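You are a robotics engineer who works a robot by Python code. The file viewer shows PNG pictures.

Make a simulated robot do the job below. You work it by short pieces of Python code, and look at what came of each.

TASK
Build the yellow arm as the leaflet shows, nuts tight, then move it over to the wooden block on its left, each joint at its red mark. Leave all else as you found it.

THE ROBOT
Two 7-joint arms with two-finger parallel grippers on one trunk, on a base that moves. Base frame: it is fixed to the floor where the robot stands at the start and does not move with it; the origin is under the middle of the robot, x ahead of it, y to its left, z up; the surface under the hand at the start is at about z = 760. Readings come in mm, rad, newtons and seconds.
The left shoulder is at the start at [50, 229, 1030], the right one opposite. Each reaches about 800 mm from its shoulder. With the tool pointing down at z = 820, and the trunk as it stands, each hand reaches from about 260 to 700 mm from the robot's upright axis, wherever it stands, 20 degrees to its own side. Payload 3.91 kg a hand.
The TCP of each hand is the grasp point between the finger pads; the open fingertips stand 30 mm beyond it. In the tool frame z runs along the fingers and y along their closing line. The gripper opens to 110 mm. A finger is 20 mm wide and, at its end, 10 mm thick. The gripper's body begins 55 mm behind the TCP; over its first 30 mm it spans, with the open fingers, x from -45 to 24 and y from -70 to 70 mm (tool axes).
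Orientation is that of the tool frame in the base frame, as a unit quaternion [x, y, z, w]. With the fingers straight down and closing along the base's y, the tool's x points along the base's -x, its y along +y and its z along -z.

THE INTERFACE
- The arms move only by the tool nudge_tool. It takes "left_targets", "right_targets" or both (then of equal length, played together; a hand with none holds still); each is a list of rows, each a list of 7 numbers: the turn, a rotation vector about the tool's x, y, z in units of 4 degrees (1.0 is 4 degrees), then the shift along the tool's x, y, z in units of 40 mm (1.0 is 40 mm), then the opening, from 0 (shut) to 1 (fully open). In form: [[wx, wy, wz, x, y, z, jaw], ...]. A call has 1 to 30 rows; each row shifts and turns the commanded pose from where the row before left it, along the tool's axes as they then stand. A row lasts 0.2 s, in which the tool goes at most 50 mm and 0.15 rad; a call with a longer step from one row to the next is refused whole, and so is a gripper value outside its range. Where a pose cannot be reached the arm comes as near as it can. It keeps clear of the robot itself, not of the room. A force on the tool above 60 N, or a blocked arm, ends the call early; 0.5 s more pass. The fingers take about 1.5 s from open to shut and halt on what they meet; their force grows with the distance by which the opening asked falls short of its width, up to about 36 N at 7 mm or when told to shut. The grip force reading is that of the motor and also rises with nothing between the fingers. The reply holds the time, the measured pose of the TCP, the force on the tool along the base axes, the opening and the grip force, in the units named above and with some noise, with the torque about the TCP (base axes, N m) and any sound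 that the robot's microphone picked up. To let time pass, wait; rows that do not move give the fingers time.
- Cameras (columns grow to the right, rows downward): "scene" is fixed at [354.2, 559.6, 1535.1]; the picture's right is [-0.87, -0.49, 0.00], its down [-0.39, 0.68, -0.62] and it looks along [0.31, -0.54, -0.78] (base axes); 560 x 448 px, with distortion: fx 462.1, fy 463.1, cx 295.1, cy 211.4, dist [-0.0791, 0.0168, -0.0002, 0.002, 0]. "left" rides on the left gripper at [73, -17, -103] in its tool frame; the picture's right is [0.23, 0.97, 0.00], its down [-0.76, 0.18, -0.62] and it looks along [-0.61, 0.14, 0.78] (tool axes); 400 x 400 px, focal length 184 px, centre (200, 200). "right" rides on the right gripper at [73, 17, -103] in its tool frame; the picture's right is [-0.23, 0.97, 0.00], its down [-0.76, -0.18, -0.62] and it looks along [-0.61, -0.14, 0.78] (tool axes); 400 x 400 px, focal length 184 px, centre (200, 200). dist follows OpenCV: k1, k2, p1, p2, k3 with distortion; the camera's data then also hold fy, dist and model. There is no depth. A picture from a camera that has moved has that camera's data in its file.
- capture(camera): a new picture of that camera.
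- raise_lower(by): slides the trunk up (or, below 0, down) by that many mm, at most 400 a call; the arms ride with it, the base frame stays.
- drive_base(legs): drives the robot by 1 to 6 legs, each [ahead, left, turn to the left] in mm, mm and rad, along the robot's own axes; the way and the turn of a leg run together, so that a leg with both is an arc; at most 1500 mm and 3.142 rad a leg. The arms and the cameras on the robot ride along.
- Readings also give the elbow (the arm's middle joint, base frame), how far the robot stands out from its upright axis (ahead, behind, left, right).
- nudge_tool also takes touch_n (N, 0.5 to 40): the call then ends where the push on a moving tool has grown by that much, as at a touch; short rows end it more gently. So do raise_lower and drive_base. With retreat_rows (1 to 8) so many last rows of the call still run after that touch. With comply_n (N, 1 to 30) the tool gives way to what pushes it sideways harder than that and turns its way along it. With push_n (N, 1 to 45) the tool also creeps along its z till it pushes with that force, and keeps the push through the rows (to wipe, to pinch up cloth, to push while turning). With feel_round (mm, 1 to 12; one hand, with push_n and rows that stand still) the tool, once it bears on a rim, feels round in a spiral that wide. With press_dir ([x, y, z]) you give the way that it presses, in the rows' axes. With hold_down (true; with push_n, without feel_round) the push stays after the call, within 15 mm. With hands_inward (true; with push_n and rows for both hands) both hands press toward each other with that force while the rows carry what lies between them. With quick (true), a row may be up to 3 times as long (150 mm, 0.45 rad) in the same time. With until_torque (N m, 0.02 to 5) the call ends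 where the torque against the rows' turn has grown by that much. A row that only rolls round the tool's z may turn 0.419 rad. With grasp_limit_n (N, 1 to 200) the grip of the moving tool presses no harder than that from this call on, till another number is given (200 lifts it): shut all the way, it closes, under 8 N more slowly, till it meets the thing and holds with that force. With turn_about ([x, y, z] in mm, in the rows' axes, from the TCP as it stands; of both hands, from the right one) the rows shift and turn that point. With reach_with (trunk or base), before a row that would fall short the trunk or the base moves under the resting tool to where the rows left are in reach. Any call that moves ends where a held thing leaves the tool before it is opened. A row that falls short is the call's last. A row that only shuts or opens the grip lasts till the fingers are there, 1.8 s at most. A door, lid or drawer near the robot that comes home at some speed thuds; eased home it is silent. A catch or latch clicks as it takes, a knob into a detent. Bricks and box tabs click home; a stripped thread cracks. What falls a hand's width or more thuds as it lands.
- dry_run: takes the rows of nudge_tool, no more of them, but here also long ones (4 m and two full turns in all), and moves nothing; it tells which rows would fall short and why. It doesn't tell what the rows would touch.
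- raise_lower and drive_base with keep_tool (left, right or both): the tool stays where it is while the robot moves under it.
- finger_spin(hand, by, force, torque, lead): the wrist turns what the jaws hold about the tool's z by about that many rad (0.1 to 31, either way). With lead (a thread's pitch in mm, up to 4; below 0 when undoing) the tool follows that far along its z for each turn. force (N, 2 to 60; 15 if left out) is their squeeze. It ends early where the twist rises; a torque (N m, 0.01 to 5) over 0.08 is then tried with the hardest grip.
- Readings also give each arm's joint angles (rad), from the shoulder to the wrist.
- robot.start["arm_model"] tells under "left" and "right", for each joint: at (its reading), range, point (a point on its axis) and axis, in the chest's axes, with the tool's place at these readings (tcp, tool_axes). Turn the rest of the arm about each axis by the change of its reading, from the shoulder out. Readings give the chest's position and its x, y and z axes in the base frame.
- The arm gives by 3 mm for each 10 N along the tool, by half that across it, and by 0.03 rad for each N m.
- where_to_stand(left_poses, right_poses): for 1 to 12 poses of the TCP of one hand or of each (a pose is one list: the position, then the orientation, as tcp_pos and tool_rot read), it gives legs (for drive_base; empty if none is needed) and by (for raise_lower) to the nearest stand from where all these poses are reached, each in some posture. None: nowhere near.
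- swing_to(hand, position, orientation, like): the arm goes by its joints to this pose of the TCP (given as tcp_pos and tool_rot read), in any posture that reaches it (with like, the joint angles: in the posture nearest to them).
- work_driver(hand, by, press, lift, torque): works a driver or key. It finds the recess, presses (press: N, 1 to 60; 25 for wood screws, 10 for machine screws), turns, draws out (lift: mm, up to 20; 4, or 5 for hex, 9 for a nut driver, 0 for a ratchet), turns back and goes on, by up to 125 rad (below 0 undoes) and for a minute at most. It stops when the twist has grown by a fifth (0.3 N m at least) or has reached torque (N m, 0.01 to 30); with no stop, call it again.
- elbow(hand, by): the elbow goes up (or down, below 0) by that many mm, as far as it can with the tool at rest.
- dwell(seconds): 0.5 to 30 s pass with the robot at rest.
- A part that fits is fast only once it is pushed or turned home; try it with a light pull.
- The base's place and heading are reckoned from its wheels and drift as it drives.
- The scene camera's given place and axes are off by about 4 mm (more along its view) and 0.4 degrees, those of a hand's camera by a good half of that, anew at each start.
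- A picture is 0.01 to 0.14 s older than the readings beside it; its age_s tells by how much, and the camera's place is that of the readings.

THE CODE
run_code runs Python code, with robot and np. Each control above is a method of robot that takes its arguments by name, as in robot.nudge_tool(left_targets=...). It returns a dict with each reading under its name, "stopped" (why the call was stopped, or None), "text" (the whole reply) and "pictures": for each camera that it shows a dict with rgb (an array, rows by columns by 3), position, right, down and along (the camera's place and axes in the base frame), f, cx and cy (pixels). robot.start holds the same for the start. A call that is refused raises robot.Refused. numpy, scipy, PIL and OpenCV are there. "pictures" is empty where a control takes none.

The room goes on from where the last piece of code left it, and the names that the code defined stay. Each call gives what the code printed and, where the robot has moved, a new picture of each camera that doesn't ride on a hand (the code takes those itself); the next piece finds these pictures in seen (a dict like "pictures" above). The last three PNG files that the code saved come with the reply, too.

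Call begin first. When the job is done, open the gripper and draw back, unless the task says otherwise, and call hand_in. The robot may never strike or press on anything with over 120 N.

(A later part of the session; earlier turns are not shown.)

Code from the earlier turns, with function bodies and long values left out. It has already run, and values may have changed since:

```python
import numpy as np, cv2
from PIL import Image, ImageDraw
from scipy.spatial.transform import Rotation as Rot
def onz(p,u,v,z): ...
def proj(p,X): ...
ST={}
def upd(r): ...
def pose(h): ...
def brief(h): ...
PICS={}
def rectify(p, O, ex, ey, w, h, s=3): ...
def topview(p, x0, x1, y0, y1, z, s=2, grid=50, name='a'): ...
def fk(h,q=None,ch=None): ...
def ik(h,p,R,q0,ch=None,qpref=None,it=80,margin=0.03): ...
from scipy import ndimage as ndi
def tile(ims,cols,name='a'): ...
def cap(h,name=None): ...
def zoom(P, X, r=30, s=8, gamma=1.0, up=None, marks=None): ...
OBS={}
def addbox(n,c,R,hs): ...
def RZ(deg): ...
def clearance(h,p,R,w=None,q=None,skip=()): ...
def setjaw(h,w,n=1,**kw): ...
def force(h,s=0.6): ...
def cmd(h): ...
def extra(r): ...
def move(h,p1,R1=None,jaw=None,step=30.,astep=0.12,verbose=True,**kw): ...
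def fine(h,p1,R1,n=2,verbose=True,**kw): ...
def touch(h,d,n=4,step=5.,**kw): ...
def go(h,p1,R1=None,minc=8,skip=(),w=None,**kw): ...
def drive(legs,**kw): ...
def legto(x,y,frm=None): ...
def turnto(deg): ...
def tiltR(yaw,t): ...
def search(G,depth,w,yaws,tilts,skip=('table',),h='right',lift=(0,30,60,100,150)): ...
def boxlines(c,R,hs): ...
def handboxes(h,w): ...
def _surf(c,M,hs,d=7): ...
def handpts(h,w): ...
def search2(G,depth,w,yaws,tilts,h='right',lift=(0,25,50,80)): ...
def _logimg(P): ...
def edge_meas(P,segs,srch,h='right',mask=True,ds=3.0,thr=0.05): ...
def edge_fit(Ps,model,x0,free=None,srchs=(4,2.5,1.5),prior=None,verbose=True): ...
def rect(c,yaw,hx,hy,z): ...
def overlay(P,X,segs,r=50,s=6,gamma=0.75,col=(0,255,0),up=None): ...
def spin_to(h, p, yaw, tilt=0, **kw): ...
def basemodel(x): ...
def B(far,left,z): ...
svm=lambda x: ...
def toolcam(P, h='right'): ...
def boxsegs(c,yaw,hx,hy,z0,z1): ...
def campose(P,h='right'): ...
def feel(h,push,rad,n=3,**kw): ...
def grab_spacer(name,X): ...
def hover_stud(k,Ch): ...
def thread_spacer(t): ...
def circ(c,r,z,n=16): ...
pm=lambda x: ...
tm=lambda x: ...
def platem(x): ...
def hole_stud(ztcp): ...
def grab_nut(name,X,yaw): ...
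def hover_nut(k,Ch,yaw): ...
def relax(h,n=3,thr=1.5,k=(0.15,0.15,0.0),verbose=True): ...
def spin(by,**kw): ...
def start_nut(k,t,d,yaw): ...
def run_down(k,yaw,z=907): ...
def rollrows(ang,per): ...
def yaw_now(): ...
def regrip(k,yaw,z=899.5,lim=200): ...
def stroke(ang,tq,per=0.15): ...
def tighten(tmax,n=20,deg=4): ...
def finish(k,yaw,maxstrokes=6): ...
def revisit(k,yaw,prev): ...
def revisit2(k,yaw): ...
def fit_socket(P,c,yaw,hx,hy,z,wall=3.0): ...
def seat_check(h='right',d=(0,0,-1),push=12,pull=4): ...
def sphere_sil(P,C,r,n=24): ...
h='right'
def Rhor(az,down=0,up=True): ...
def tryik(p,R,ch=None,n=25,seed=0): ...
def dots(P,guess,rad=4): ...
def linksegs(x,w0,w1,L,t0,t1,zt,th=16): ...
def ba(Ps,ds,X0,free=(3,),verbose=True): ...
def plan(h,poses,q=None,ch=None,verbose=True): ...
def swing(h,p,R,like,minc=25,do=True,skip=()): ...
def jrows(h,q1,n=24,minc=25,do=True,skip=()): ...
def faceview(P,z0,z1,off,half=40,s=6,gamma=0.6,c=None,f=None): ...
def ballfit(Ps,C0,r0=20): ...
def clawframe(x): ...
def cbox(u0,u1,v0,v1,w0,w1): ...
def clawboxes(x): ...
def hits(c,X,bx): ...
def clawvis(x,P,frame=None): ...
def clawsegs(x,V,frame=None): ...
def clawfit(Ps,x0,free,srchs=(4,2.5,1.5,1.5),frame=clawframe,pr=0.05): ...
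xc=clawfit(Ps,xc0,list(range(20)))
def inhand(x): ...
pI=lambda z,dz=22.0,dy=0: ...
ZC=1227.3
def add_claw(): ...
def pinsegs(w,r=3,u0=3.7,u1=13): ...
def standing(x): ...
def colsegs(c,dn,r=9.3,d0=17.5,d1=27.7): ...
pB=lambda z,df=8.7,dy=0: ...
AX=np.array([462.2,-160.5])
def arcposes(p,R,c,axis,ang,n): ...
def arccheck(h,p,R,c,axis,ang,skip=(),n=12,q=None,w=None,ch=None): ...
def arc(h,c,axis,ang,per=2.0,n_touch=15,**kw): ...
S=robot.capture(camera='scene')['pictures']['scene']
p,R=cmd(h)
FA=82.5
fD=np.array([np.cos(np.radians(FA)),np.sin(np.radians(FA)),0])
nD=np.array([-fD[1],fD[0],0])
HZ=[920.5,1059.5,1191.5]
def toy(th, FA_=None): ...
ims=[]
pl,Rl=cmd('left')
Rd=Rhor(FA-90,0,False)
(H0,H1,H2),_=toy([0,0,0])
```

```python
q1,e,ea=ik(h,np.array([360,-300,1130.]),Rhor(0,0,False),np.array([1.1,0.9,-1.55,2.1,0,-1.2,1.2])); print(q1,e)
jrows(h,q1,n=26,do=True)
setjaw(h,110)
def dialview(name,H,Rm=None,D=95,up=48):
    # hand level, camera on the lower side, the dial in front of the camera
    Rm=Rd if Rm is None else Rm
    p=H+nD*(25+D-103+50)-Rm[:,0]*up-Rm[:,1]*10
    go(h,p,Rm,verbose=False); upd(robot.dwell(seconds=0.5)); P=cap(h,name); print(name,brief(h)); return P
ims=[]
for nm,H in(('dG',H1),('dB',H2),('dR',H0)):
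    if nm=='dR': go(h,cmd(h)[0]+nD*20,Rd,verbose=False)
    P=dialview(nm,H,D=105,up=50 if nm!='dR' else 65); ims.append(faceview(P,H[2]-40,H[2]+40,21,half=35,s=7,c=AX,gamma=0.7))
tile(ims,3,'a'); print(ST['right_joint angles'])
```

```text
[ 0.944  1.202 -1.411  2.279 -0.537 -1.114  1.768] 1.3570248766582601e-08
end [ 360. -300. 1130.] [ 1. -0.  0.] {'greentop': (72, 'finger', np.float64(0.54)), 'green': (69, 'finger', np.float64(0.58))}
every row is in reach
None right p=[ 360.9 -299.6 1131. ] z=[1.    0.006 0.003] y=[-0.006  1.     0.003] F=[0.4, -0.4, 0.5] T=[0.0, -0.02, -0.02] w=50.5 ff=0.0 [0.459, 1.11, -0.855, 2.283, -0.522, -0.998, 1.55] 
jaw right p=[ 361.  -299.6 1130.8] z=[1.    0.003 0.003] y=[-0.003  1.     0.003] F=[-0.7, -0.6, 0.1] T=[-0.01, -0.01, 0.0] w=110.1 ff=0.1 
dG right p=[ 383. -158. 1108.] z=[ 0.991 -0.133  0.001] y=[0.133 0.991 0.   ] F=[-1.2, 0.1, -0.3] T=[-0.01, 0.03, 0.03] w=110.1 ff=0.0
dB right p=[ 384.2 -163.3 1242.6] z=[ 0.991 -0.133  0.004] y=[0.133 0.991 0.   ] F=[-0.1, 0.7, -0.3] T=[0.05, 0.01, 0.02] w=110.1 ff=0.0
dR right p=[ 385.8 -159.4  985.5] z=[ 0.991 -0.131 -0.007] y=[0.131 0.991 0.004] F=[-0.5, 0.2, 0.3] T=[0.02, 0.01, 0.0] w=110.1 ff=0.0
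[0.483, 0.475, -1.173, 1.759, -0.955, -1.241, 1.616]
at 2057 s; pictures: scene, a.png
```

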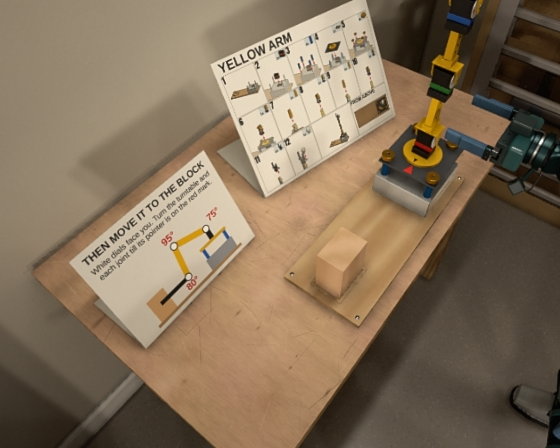

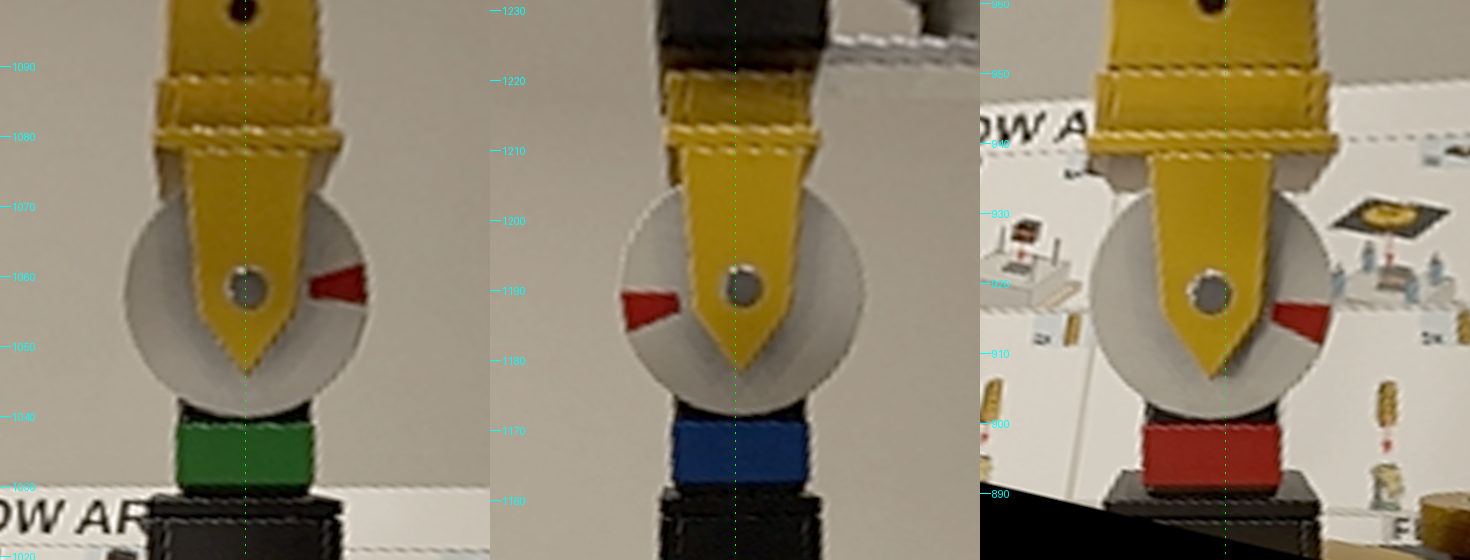

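```python
ims=[]
for n in('dR','dG','dB'):
    ims.append(faceview(PICS[n],880,1300,23,half=50,s=2.5,c=AX,gamma=0.7))
tile(ims,3,'a')
def discsegs(c,r,n=20,f=None):
    f=fD if f is None else f
    pts=[c+r*(np.cos(t)*f+np.sin(t)*np.array([0,0,1.])) for t in np.linspace(0,2*np.pi,n+1)]
    return list(zip(pts[:-1],pts[1:]))
PA=np.r_[AX,0]
# wide link dots seen from two heights
for zc,names in(((1003,984.2,965.5),('dR','dG')),((1135,1121.2,1107.6),('dG','dB'))):
    obs=[]
    for n in names:
        P=PICS[n]; g=[tuple(proj(P,PA+nD*5+fD*1+[0,0,z-1])[0]) for z in zc]; print(n,np.round(g))
```

```text
dR [[212. 163.]
 [208. 146.]
 [204. 127.]]
dG [[ 177.   -0.]
 [ 167.  -45.]
 [ 156. -100.]]
dG [[213. 171.]
 [211. 160.]
 [208. 148.]]
dB [[181. -13.]
 [174. -48.]
 [167. -88.]]
at 2057 s; pictures: a.png
```

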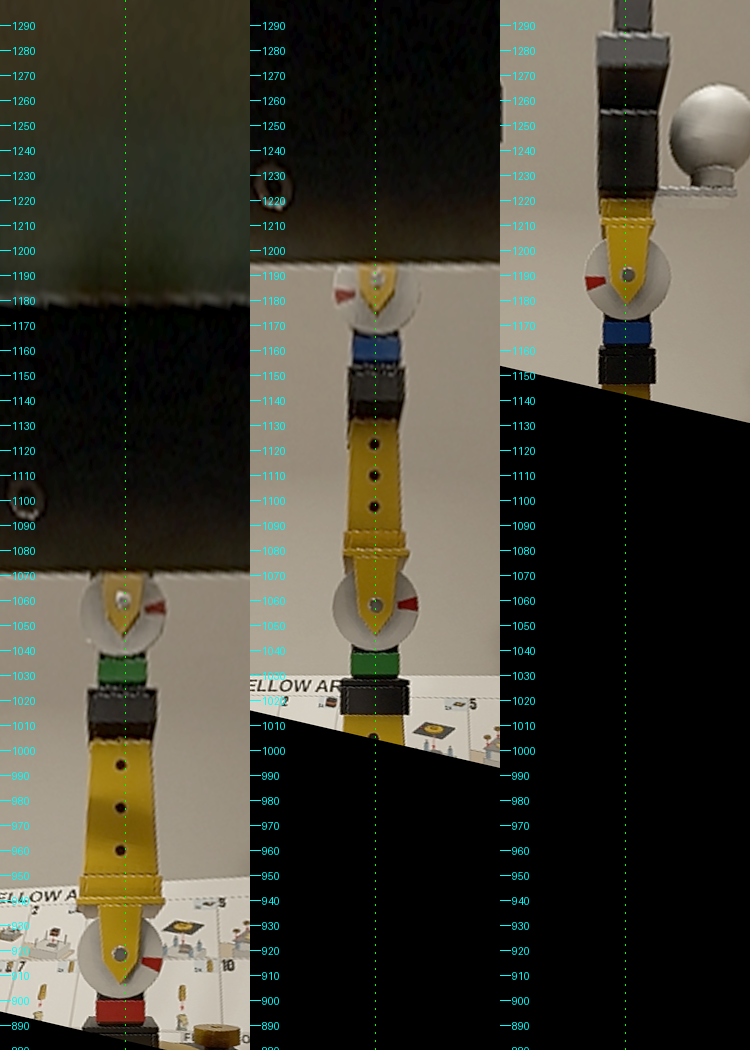

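```python
AX=np.array([463.4,-158.6]); HZ=[919.5,1059,1191]
(H0,H1,H2),_=toy([-0.55,0,0]); print(H0,H1,H2)
go(h,np.r_[AX,1120]+nD*110,Rd,verbose=False)
Gw=np.r_[AX,1264.5]-fD*3.6
go(h,Gw+nD*95,Rd,jaw=44/110); setjaw(h,44); fine(h,Gw+nD*92,Rd,n=3); upd(robot.dwell(seconds=0.5))
P=cap(h,'w0'); xs0=np.r_[AX-fD[:2]*3,ZC,FA,0,xc[5:]]
xs=clawfit([P],xs0,[0,1,2,3,4],frame=standing,pr=0.2)
overlay(P,np.r_[AX,1240],clawsegs(xs,clawvis(xs,P,standing(xs)),standing(xs)),r=70,s=6,gamma=0.7).save('a.png')
o,M=standing(xs); bar=o+M@[37.5,45,0]; print('bar end rel. TCP (f,n,z)',(bar-pose(h)[0])@fD,(bar-pose(h)[0])@nD,(bar-pose(h)[0])[2],ST['right_joint angles'])
```

```text
[ 463.4 -158.6  919.5] [ 463.225 -159.928 1058.994] [ 463.06  -161.184 1190.987]
right p=[ 368.7 -149.3 1264.5] z=[ 0.991 -0.131 -0.001] y=[ 0.131  0.991 -0.007] F=[0.0, -0.5, -0.3] T=[0.01, -0.04, 0.02] w=62.6 ff=0.0 err [-0.   0.5  0. ] 0.42 
jaw right p=[ 368.7 -149.3 1264.3] z=[ 0.991 -0.133 -0.001] y=[ 0.133  0.991 -0.006] F=[-0.3, 0.3, -0.3] T=[-0.02, -0.03, -0.01] w=43.6 ff=0.1 
fine right p=[ 372.1 -149.9 1264.3] z=[ 0.992 -0.13  -0.001] y=[ 0.13   0.992 -0.003] F=[0.2, -0.3, -0.5] T=[0.04, 0.0, -0.02] w=43.6 ff=0.0 err [ 0.4  0.3 -0.2] 0.19
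[ 460.9 -161.  1227.2   83.8   -0.1   38.9   32.5   24.5   90.6   10.5   24.8   13.9   13.3   15.    53.7   41.6   12.5   17.2   48.     3.7] [] 248 0.3
bar end rel. TCP (f,n,z) -0.6082449968760711 -44.65475709148855 0.780802980051476 [0.88, 0.353, -0.88, 2.215, -0.414, -1.627, 0.901]
at 2062 s; pictures: scene, a.png
```

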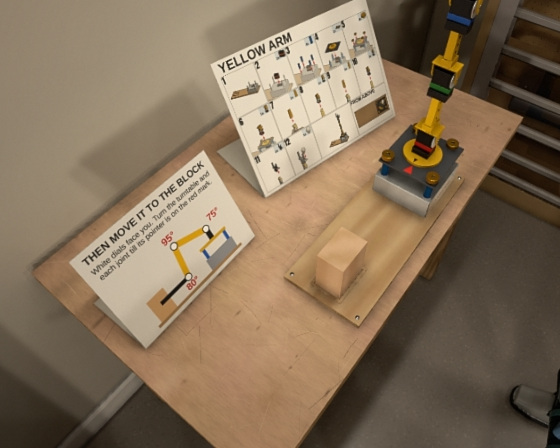

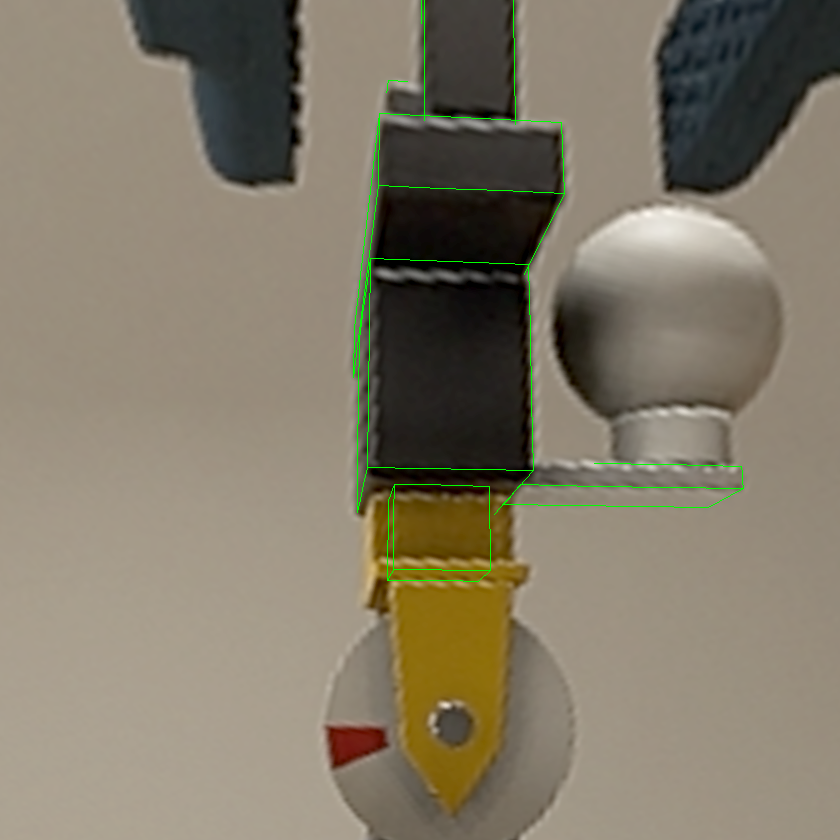

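```python
p,R=cmd(h); g=p-nD*33.5-fD*1.0+[0,0,0.5]
r=touch(h,g-p,n=3,step=5); assert not r['stopped']
fine(h,g,Rd,n=1); setjaw(h,0,grasp_limit_n=200); print(force(h))
def dialfit(P,c,ex,ey,nrm,s=8,name=None):
    # c: guess of the pin's face centre; ex: toward the pointer's tip (guess), ey: across; nrm: out of the dial
    c=np.array(c,float); r=26
    def im(off): return rectify(P,c+nrm*off-r*ey-r*ex,ey,ex,2*r,2*r,s).astype(float)
    A=im(-0.5); D=im(-4.0); V,U=np.mgrid[0:A.shape[0],0:A.shape[1]]/s-r
    def ymask(A):
        t=A.sum(2)+1; return (A[...,2]/t<0.17)&(A[...,1]/(A[...,0]+1)>0.55)&(t>50)
    Y=ymask(A); lab,n=ndi.label(ndi.binary_opening(Y,iterations=2)); Yf=ndi.binary_fill_holes(lab>0)
    hole=Yf&~(lab>0)&(np.hypot(U,V)<9); lb,n=ndi.label(hole); k=1+np.argmax([(lb==i+1).sum() for i in range(n)]); pu,pv=U[lb==k].mean(),V[lb==k].mean()
    # symmetry axis of the pointer
    best=None; M=ndi.gaussian_filter(Yf.astype(float),3); aa,bb=np.meshgrid(np.arange(-15,13,0.3),np.arange(0,11,0.3))
    for th in np.radians(np.arange(-12,12.01,0.2)):
        for du in np.arange(-0.8,0.81,0.2):
            f=lambda sg:ndi.map_coordinates(M,[(pv+aa*np.cos(th)-sg*bb*np.sin(th)+r)*s,(pu+du+aa*np.sin(th)+sg*bb*np.cos(th)+r)*s],order=1)
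            e=((f(1)-f(-1))**2).sum()
            if best is None or e<best[0]: best=(e,th,du)
    _,th,du=best; pu+=du
    t=D.sum(2)+1; Rm=(D[...,0]/t>0.55)&(D[...,1]/(D[...,0]+1)<0.42)&(np.hypot(U-pu,V-pv)<19)&(np.hypot(U-pu,V-pv)>8)
    lb,n=ndi.label(ndi.binary_opening(Rm,iterations=2)); mk=None
    if n:
        k=1+np.argmax([(lb==i+1).sum() for i in range(n)]); m=(lb==k)&(np.hypot(U-pu,V-pv)>13)
        if m.any(): mk=np.degrees(np.arctan2(U[m].mean()-pu,V[m].mean()-pv))
    I=Image.fromarray((255*(np.clip(im(-2.2),0,255)/255)**0.7).astype(np.uint8)); d=ImageDraw.Draw(I)
    d.line([((pu+r+k*np.sin(th))*s,(pv+r+k*np.cos(th))*s) for k in(19,25)],fill=(0,255,0)); d.line([((pu+r-k*np.sin(th))*s,(pv+r-k*np.cos(th))*s) for k in(10,22)],fill=(0,255,0))
    if mk is not None: d.line([((pu+r+k*np.sin(np.radians(mk)))*s,(pv+r+k*np.cos(np.radians(mk)))*s) for k in(19,25)],fill=(0,0,255))
    if name: I.save(name+'.png')
    return dict(pin=c+pu*ey+pv*ex,pointer=round(np.degrees(th),1),mark=None if mk is None else round(mk,1),togo=None if mk is None else round(mk-np.degrees(th),1)),I
P=cap(h,'w1'); Q=toolcam(P); X,Y_,Z=np.eye(3)
res,I=dialfit(Q,[73.5,0,32.5],X,-Y_,-Z,name='a'); print(res)
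```

```text
touch none moved [30.6 -5.   1.1] right p=[ 402.6 -154.7 1265. ] z=[ 0.992 -0.128 -0.001] y=[ 0.128  0.992 -0.004] F=[0.2, 0.9, 0.2] T=[0.0, 0.02, -0.01] w=43.6 ff=0.1 
fine right p=[ 405.3 -157.3 1264.8] z=[ 0.992 -0.13  -0.001] y=[ 0.13   0.992 -0.006] F=[-1.0, 0.7, 0.8] T=[-0.03, -0.01, 0.0] w=43.6 ff=0.0 err [ 0.4 -1.8 -0.1] 0.34
jaw right p=[ 405.3 -156.9 1264.8] z=[ 0.992 -0.13  -0.003] y=[ 0.13   0.992 -0.   ] F=[-0.5, -0.2, 0.5] T=[0.04, -0.01, 0.06] w=24.9 ff=36.3 
(array([ 0.1, -0.2, -0.1]), array([0.03, 0.03, 0.08]))
{'pin': array([73.253,  1.654, 32.5  ]), 'pointer': np.float64(-0.6), 'mark': np.float64(-78.6), 'togo': np.float64(-78.0)}
at 2065 s; pictures: scene, a.png
```

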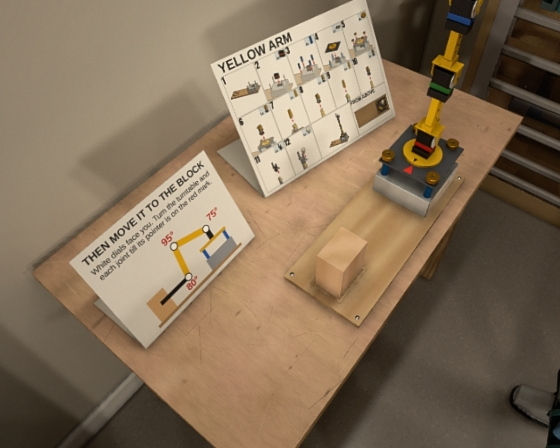

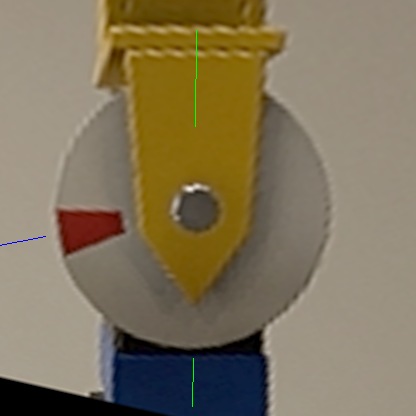

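```python
p,R=cmd(h); CW=p+R@np.array([73.0,0.7,0]); print(CW,H2)
r=arc(h,CW,nD,-20,per=1.5,n_touch=14); f,t=force(h); print(f,t,'about hinge',(t+np.cross((cmd(h)[0]-CW)/1000,f))@nD)
P=cap(h,'w2'); res,I=dialfit(toolcam(P),[73.5,0,32.5],X,-Y_,-Z,name='a'); print(res)
```

```text
[ 405.    -154.757 1191.943] [ 463.06  -161.184 1190.987]
arc -20 ok right p=[ 404.3 -180.6 1260.2] z=[ 0.992 -0.126 -0.008] y=[0.121 0.933 0.339] F=[-0.7, 0.8, -0.1] T=[-0.03, 0.22, 0.07] w=24.9 ff=35.8 
[ 0.1 -0.1 -0.1] [-0.06  0.26  0.08] about hinge 0.08497588352718803
{'pin': array([73.455,  1.258, 32.5  ]), 'pointer': np.float64(-0.2), 'mark': np.float64(-60.1), 'togo': np.float64(-59.9)}
at 2070 s; pictures: scene, a.png
```

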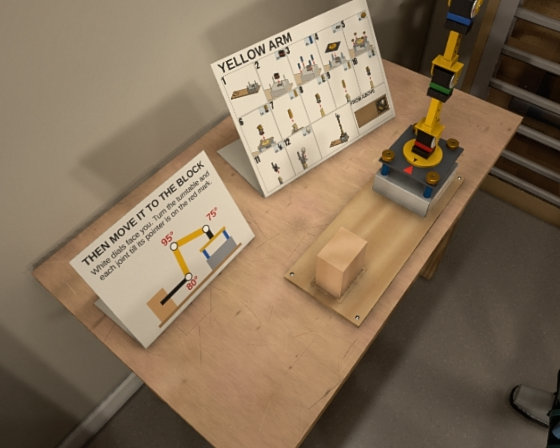

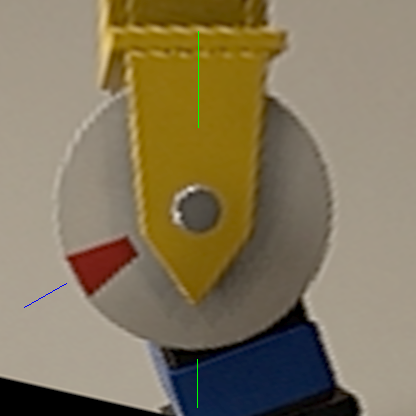

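```python
for a in(-28,-27):
    r=arc(h,CW,nD,a,per=1.5,n_touch=14); f,t=force(h); print(f,t,'about hinge',(t+np.cross((cmd(h)[0]-CW)/1000,f))@nD,ST['right_joint angles'])
    if r['stopped']: break
P=cap(h,'w3'); res,I=dialfit(toolcam(P),[73.5,0,32.5],X,-Y_,-Z,name='a'); print(res)
```

```text
arc -28 ok right p=[ 399.  -210.3 1240.2] z=[ 0.992 -0.124 -0.005] y=[0.088 0.669 0.738] F=[0.2, 1.3, 0.4] T=[-0.23, 0.07, 0.09] w=24.9 ff=36.2 
[-0.7  1.1  0.7] [-0.26  0.15  0.11] about hinge 0.36406836949613475 [0.59, 0.325, -0.534, 2.21, -0.394, -1.323, 1.522]
arc -27 ok right p=[ 396.4 -224.8 1211.1] z=[ 0.992 -0.127 -0.003] y=[0.037 0.264 0.964] F=[-0.6, -0.8, -0.3] T=[-0.21, 0.12, 0.01] w=24.9 ff=35.9 
[-0.5 -1.4 -0.5] [-0.21  0.13 -0.03] about hinge 0.1632019611404539 [0.405, 0.22, -0.394, 2.218, -0.443, -1.152, 1.868]
{'pin': array([74.046,  0.64 , 32.5  ]), 'pointer': np.float64(-0.6), 'mark': np.float64(-6.2), 'togo': np.float64(-5.6)}
at 2079 s; pictures: scene, a.png
```

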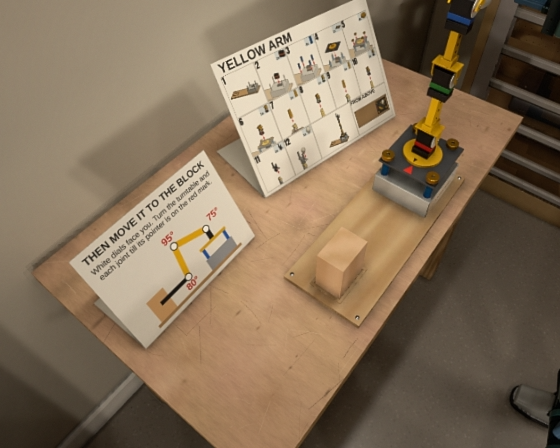

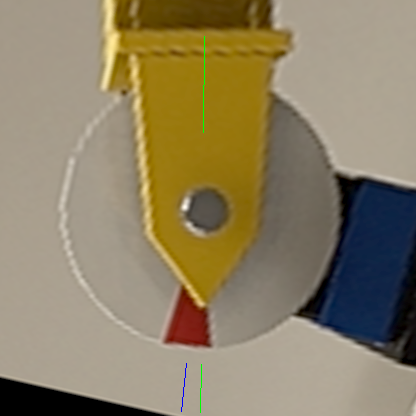

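```python
r=arc(h,CW,nD,-5.5,per=0.7,n_touch=14); print(force(h))
P=cap(h,'w4'); res,I1=dialfit(toolcam(P),[73.5,0,32.5],X,-Y_,-Z); print(res)
setjaw(h,32); setjaw(h,44); upd(robot.dwell(seconds=1.0))
P=cap(h,'w5'); res,I2=dialfit(toolcam(P),[73.5,0,32.5],X,-Y_,-Z); print(res)
tile([I1,I2],2,'a')
```

```text
arc -5.5 ok right p=[ 395.6 -227.6 1203.7] z=[ 0.991 -0.13  -0.002] y=[0.025 0.174 0.984] F=[0.2, -0.1, -0.5] T=[-0.3, 0.06, -0.02] w=24.9 ff=35.8 
(array([-0.4, -0.1,  0.7]), array([-0.3 ,  0.11, -0.01]))
{'pin': array([74.08 ,  0.497, 32.5  ]), 'pointer': np.float64(-0.2), 'mark': np.float64(-1.1), 'togo': np.float64(-0.9)}
jaw right p=[ 396.6 -227.5 1203.8] z=[ 0.992 -0.126 -0.002] y=[0.022 0.162 0.986] F=[-0.8, 0.3, 0.3] T=[0.03, -0.01, 0.01] w=31.7 ff=0.1 
jaw right p=[ 396.6 -227.5 1204. ] z=[ 0.992 -0.126 -0.002] y=[0.022 0.162 0.986] F=[0.6, 0.2, 0.5] T=[0.01, 0.01, 0.01] w=43.9 ff=0.0 
{'pin': array([73.396, -0.07 , 32.5  ]), 'pointer': np.float64(0.2), 'mark': np.float64(-0.3), 'togo': np.float64(-0.5)}
at 2085 s; pictures: scene, a.png
```

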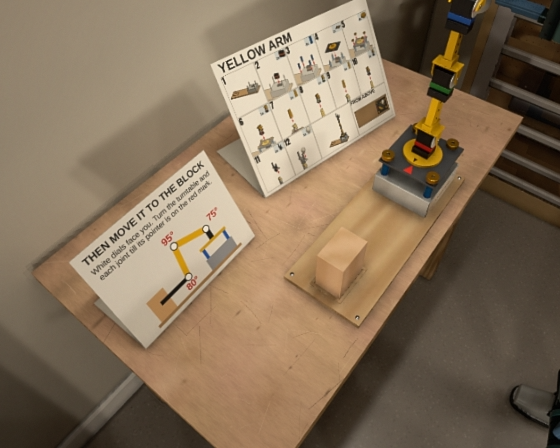

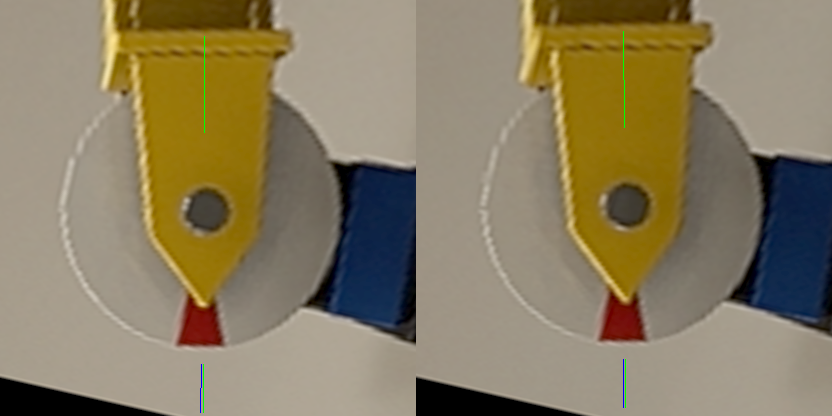

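```python
p,R=cmd(h); move(h,p+nD*50,R,step=12)
(H0,H1,H2),_=toy([-0.55,0,-80])
Ge=np.r_[AX,1121]-fD*2.0
go(h,Ge+nD*100+[0,0,30],Rd); print(ST['right_joint angles'])
go(h,Ge+nD*62,Rd); fine(h,Ge+nD*60,Rd,n=3); upd(robot.dwell(seconds=0.5))
P=cap(h,'e0'); Q=toolcam(P); res,I=dialfit(Q,[62,0,60-23.5],X,-Y_,-Z); print(res)
g=[tuple(proj(Q,[x,0,60-7.2])[0]) for x in(-13.7,0,13.7)]; dd=dots(P,g,rad=4); print([np.round(onz(Q,*a,60-7.2),1) for a in dd])
tile([I,faceview(P,1030,1160,7.2,half=40,s=3.2,c=AX)],2,'a')
```

```text
right p=[ 344.8 -219.6 1204.2] z=[ 0.992 -0.126 -0.002] y=[0.022 0.162 0.986] F=[-0.9, 0.0, 0.1] T=[0.0, -0.01, 0.03] w=43.9 ff=0.1 err [-1.8  0.5  0.8] 0.32 
right p=[ 366.  -147.2 1149.6] z=[ 0.99  -0.14   0.002] y=[ 0.14   0.99  -0.001] F=[0.9, 0.8, 0.8] T=[-0.03, 0.04, 0.0] w=43.9 ff=0.0 err [ 2.   0.3 -1.4] 0.54 
   near {'cbar': (34, 'finger', np.float64(0.18)), 'cp1': (37, 'finger', np.float64(0.09))}
[0.531, 0.372, -0.922, 2.15, -0.724, -1.389, 1.051]
right p=[ 401.7 -151.1 1122.5] z=[ 0.99  -0.138 -0.   ] y=[0.138 0.99  0.003] F=[-0.5, 0.0, 0.6] T=[-0.01, -0.02, 0.0] w=43.9 ff=0.0 err [0.  1.4 1.5] 0.48 
   near {'greentop': (21, 'finger', np.float64(1.0)), 'green': (35, 'finger', np.float64(1.0)), 'nlink': (26, 'finger', np.float64(1.0)), 'blue': (16, 'finger', np.float64(1.0)), 'cbr': (32, 'finger', np.float64(1.0)), 'ball': (26, 'finger', np.float64(1.0))}
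fine right p=[ 403.7 -153.6 1120.9] z=[ 0.992 -0.128 -0.002] y=[0.128 0.992 0.001] F=[0.1, 0.6, -0.4] T=[-0.03, 0.02, 0.0] w=43.9 ff=0.1 err [ 0.  -0.8 -0.1] 0.17
{'pin': array([61.548,  0.03 , 36.5  ]), 'pointer': np.float64(0.2), 'mark': np.float64(93.3), 'togo': np.float64(93.1)}
[array([-12.6,  -0.8,  52.8]), array([ 1.5, -0.7, 52.8]), array([15.4, -0.6, 52.8])]
at 2091 s; pictures: scene, a.png
```

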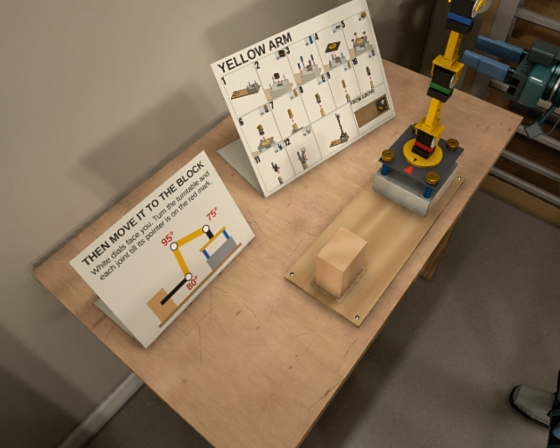

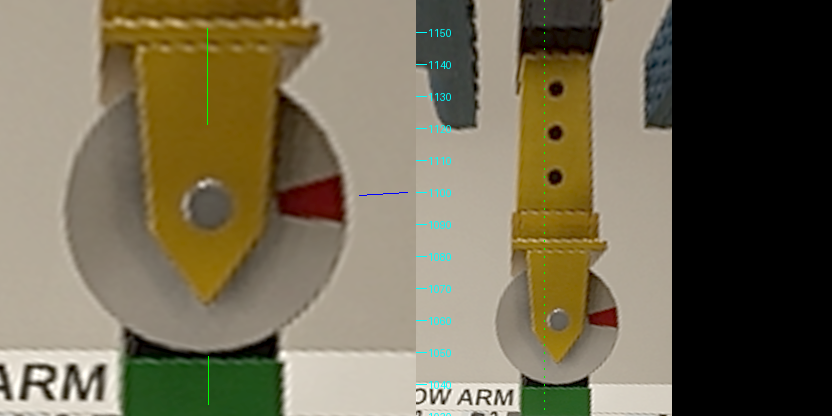

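```python
AX=np.array([461.4,-158.3]); (H0,H1,H2),_=toy([-0.7,0,-80])
p,R=cmd(h); g=p-nD*36.5-fD*1.1
r=touch(h,g-p,n=3,step=5); assert not r['stopped']
fine(h,g,Rd,n=1); setjaw(h,0,grasp_limit_n=200); print(force(h))
P=cap(h,'e1'); Q=toolcam(P); res,I=dialfit(Q,[62,0,21-23.5],X,-Y_,-Z); print(res)
g=[tuple(proj(Q,[x,0,21-7.2])[0]) for x in(-13.7,0,13.7)]; dd=dots(P,g,rad=5); print([np.round(onz(Q,*a,21-7.2),1) for a in dd])
p,R=cmd(h); CE=p+R@np.array([res['pin'][0]-0.3,res['pin'][1]-0.7,0]); print(CE,H1)
r=arc(h,CE,nD,25,per=1.5,n_touch=14); f,t=force(h); print(f,t,'about hinge',(t+np.cross((cmd(h)[0]-CE)/1000,f))@nD)
P=cap(h,'e2'); res,I2=dialfit(toolcam(P),[62,0,21-23.5],X,-Y_,-Z); print(res); tile([I,I2],2,'a')
```

```text
touch none moved [36.5 -6.3  0.7] right p=[ 440.2 -159.7 1121.6] z=[ 0.992 -0.128 -0.002] y=[0.128 0.992 0.001] F=[0.5, -0.3, -0.8] T=[0.01, 0.02, 0.01] w=43.9 ff=0.1 
fine right p=[ 440.2 -159.7 1121.6] z=[ 0.992 -0.128 -0.002] y=[0.128 0.992 0.001] F=[0.5, -0.3, -0.8] T=[0.01, 0.02, 0.01] w=43.9 ff=0.1 err [ 0.5 -0.9  0.6] 0.17
jaw right p=[ 440.2 -159.9 1121.8] z=[ 0.992 -0.13  -0.002] y=[0.13  0.992 0.003] F=[1.2, -0.9, -0.3] T=[0.0, 0.01, -0.04] w=22.7 ff=36.0 
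(array([ 0.2, -0.1,  0.2]), array([ 0.02,  0.  , -0.06]))
{'pin': array([61.815,  1.42 , -2.5  ]), 'pointer': np.float64(1.0), 'mark': np.float64(93.8), 'togo': np.float64(92.8)}
[array([-10.7,   0.7,  13.8]), array([ 2.9,  0.7, 13.8]), array([16.5,  0.8, 13.8])]
[ 439.856 -158.166 1059.568] [ 461.178 -159.99  1058.99 ]
arc 25 ok right p=[ 443.8 -132.  1116.5] z=[ 0.991 -0.134 -0.004] y=[ 0.12   0.902 -0.416] F=[1.1, -1.4, 2.5] T=[0.08, 0.07, 0.06] w=22.7 ff=36.6 
[ 0.3 -1.9  1.8] [0.06 0.07 0.02] about hinge -0.19935237665692537
{'pin': array([61.686,  1.447, -2.5  ]), 'pointer': np.float64(-0.4), 'mark': np.float64(69.3), 'togo': np.float64(69.7)}
at 2098 s; pictures: scene, a.png
```

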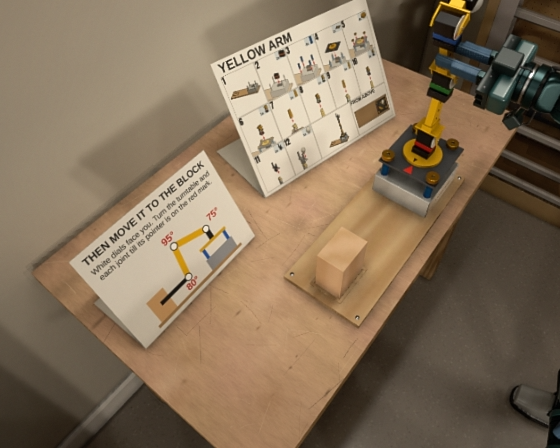

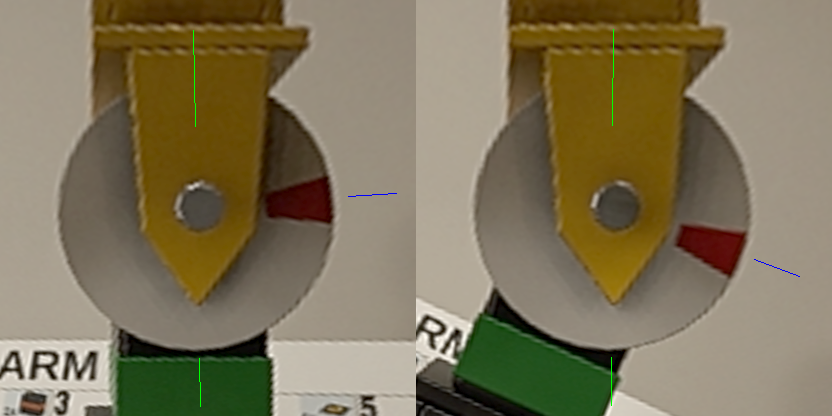

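```python
arccheck(h,*cmd(h),CE,nD,70,w=23,skip=('nlink','blue','bluetop','cbody','cbar','cp1','cp2','cbr','ball','greentop'))
for a in(33,32):
    r=arc(h,CE,nD,a,per=1.5,n_touch=14); f,t=force(h); print(f,t,'about hinge',(t+np.cross((cmd(h)[0]-CE)/1000,f))@nD,ST['right_joint angles'])
    if r['stopped']: break
P=cap(h,'e3'); res,I=dialfit(toolcam(P),[62,0,21-23.5],X,-Y_,-Z,name='a'); print(res)
```

```text
q [ 0.7   0.36 -1.02  1.82 -0.67 -1.26  0.83] [ 0.81  0.33 -1.21  1.71 -0.67 -1.34  0.38] [ 0.89  0.33 -1.4   1.61 -0.65 -1.38 -0.05] err 0.0 {'wlink': (35, 'finger'), 'green': (26, 'finger')}
arc 33 ok right p=[ 448.4 -106.4 1092.8] z=[ 0.991 -0.134 -0.004] y=[ 0.069  0.534 -0.843] F=[0.6, 1.2, 2.3] T=[0.1, 0.07, -0.01] w=22.6 ff=36.1 
[0.9 0.9 2.3] [0.14 0.12 0.  ] about hinge -0.20894369169197083 [0.803, 0.325, -1.194, 1.709, -0.668, -1.33, 0.408]
arc 32 ok right p=[ 449.   -95.5 1060.3] z=[ 0.991 -0.132 -0.004] y=[-0.004  0.004 -1.   ] F=[1.5, 1.5, 2.2] T=[-0.05, 0.06, 0.01] w=22.6 ff=35.9 
[2.1 0.2 2.7] [-0.12  0.09  0.02] about hinge -0.035324507107433206 [0.883, 0.319, -1.367, 1.621, -0.648, -1.374, 0.012]
{'pin': array([61.766,  1.106, -2.5  ]), 'pointer': np.float64(0.2), 'mark': np.float64(6.6), 'togo': np.float64(6.4)}
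at 2109 s; pictures: scene, a.png
```

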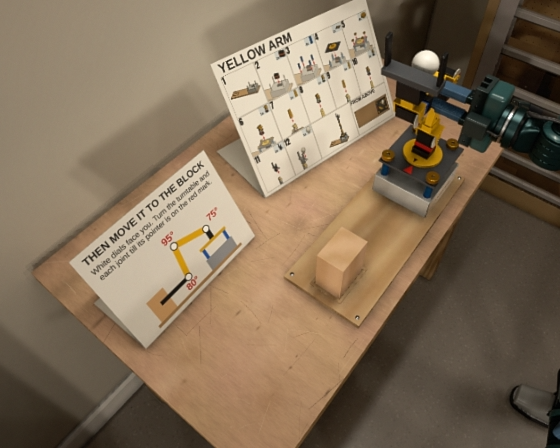

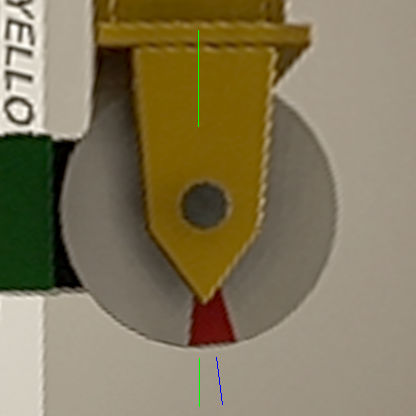

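```python
r=arc(h,CE,nD,6.0,per=0.7,n_touch=14); print(force(h))
P=cap(h,'e4'); res,I1=dialfit(toolcam(P),[62,0,21-23.5],X,-Y_,-Z); print(res)
setjaw(h,30); setjaw(h,44); upd(robot.dwell(seconds=1.5))
P=cap(h,'e5'); res,I2=dialfit(toolcam(P),[62,0,21-23.5],X,-Y_,-Z); print(res)
tile([I1,I2],2,'a')
```

```text
arc 6.0 ok right p=[ 448.1  -96.  1053.9] z=[ 0.992 -0.129 -0.005] y=[-0.017 -0.094 -0.995] F=[3.0, 2.3, 1.5] T=[-0.01, 0.1, -0.02] w=22.6 ff=35.8 
(array([ 2.6, -0.1,  0.8]), array([0.03, 0.13, 0.04]))
{'pin': array([61.74 ,  1.008, -2.5  ]), 'pointer': np.float64(0.4), 'mark': np.float64(0.4), 'togo': np.float64(0.0)}
jaw right p=[ 447.9  -96.4 1054.6] z=[ 0.992 -0.129 -0.005] y=[-0.017 -0.096 -0.995] F=[-0.3, 0.1, 0.2] T=[0.03, -0.01, 0.01] w=29.6 ff=0.0 
jaw right p=[ 448.   -96.4 1054.5] z=[ 0.992 -0.129 -0.005] y=[-0.017 -0.096 -0.995] F=[-0.5, 0.2, 0.0] T=[0.02, 0.02, -0.05] w=43.6 ff=0.1 
{'pin': array([60.946,  1.068, -2.5  ]), 'pointer': np.float64(-0.2), 'mark': np.float64(1.0), 'togo': np.float64(1.2)}
at 2114 s; pictures: scene, a.png
```

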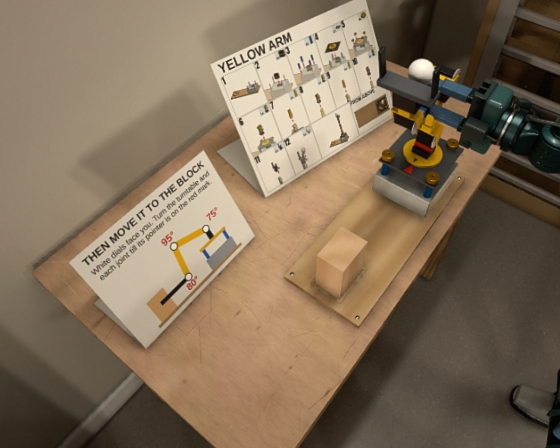

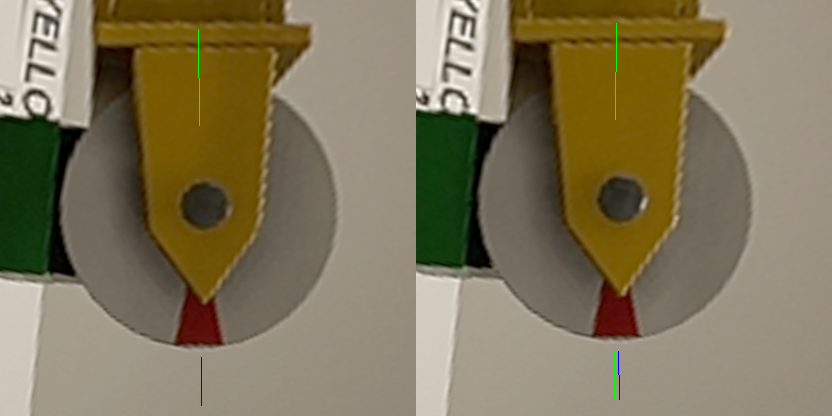

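```python
p,R=cmd(h); move(h,p+nD*70,R,step=12)
(H0,H1,H2),(M1,M2,M3)=toy([-0.5,94.5,-80])
go(h,H2+nD*110+[0,0,55]+fD*5,Rd,jaw=1.0); upd(robot.dwell(seconds=0.8)); print(ST['right_joint angles'])
P=cap(h,'m1')
def bent(x): return standing(x)
o0=H2+M3[:,2]*36.3; xs0=np.r_[o0,FA,14.0,xc[5:]]
xs=clawfit([P],xs0,[0,1,2,3,4],frame=standing,pr=0.1)
overlay(P,H2+[0,0,40],clawsegs(xs,clawvis(xs,P,standing(xs)),standing(xs)),r=90,s=5,gamma=0.7).save('a.png'); print(o0)
res,I=dialfit(P,H2+nD*23.5,-M3[:,2],-M3[:,0],nD,name='b'); print(res,H2+nD*23.5)
```

```text
right p=[ 377.6  -86.8 1053.8] z=[ 0.992 -0.129 -0.005] y=[-0.017 -0.096 -0.995] F=[0.2, 0.4, -0.3] T=[-0.02, 0.03, 0.03] w=43.6 ff=0.0 err [-1.2  1.4 -0. ] 0.41 
right p=[ 371.1   -8.4 1105.4] z=[ 0.991 -0.133  0.001] y=[0.133 0.991 0.006] F=[1.0, -0.7, 0.7] T=[-0.02, 0.02, 0.01] w=109.8 ff=0.0 err [1.1 1.2 0.6] 0.36 
   near {'cbar': (34, 'finger', np.float64(0.92)), 'cp1': (37, 'finger', np.float64(1.0))}
[0.595, 0.009, -1.131, 1.731, -0.939, -1.435, 1.199]
[ 489.4  -20.8 1086.7   83.4   17.1   38.9   32.5   24.5   90.6   10.5   24.8   13.9   13.3   15.    53.7   41.6   12.5   17.2   48.     3.7] [] 208 0.34
[ 479.575  -20.248 1085.009]
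{'pin': array([ 455.109,  -26.042, 1047.271]), 'pointer': np.float64(2.6), 'mark': np.float64(2.0), 'togo': np.float64(-0.6)} [ 455.13   -25.888 1049.787]
at 2120 s; pictures: scene, a.png, b.png
```

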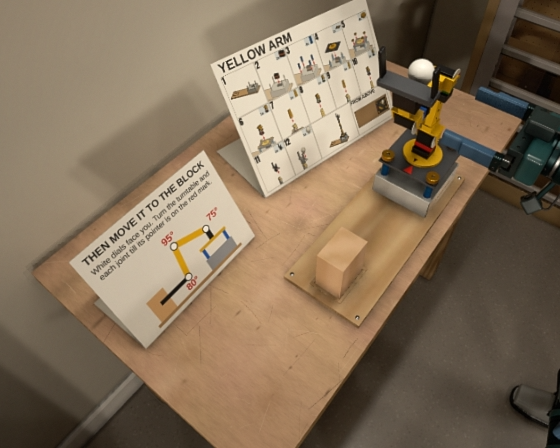

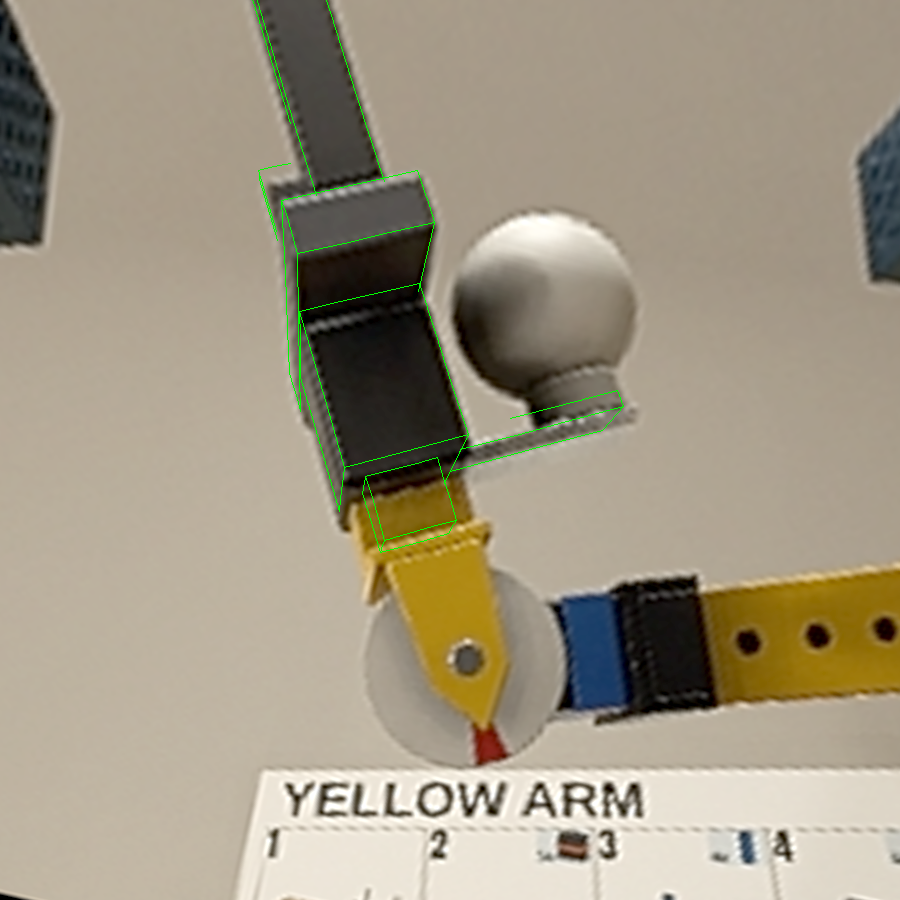

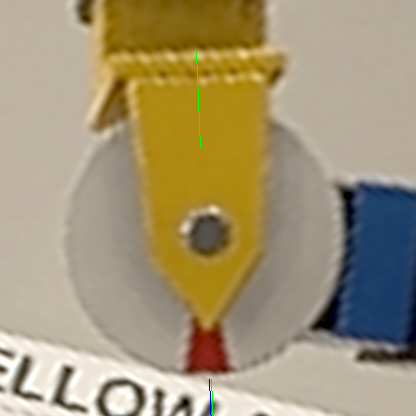

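```python
def blockvis(x,P):
    bx=(-x[3],x[3],-x[4],x[4],6,x[5]-770); M=RZ(x[2]); o=np.array([x[0],x[1],770]); c=M.T@(P['position']-o); S=[]
    for (A,B_),fs in cbox(*bx):
        if A[2]==6 and B_[2]==6: continue
        if any((c[k]>bx[2*k+1]) if s else (c[k]<bx[2*k]) for k,s in fs): S.append((o+M@A,o+M@B_))
    return S
xk=np.array([501.4,132,-7.4,28,38,863.]); ims=[]
for n in('ba6','ba7','gr4','wi5'):
    P=PICS[n]; ims.append(overlay(P,[495,110,830],blockvis(xk,P),r=70,s=3.2,gamma=0.7))
tile(ims,2,'a')
S=robot.capture(camera='scene')['pictures']['scene']
P=PICS['m1']; bc=H2+M3@np.array([-40,0,66.]); xw=ballfit([P],bc,19.9); print('ball rel axis f,n',(xw-np.r_[AX,0])@fD,(xw-np.r_[AX,0])@nD, (bc-np.r_[AX,0])@fD,bc[2])
zoom(S,[480,0,1000],r=200,s=2.4)[0].save('b.png')
```

```text
ball [ 481.8   -50.34 1123.61] 47 0.07237981097428303
ball rel axis f,n 109.69455368068667 -6.135698618084254 107.61611899081186 1123.50322749143
at 2120 s; pictures: a.png, b.png
```

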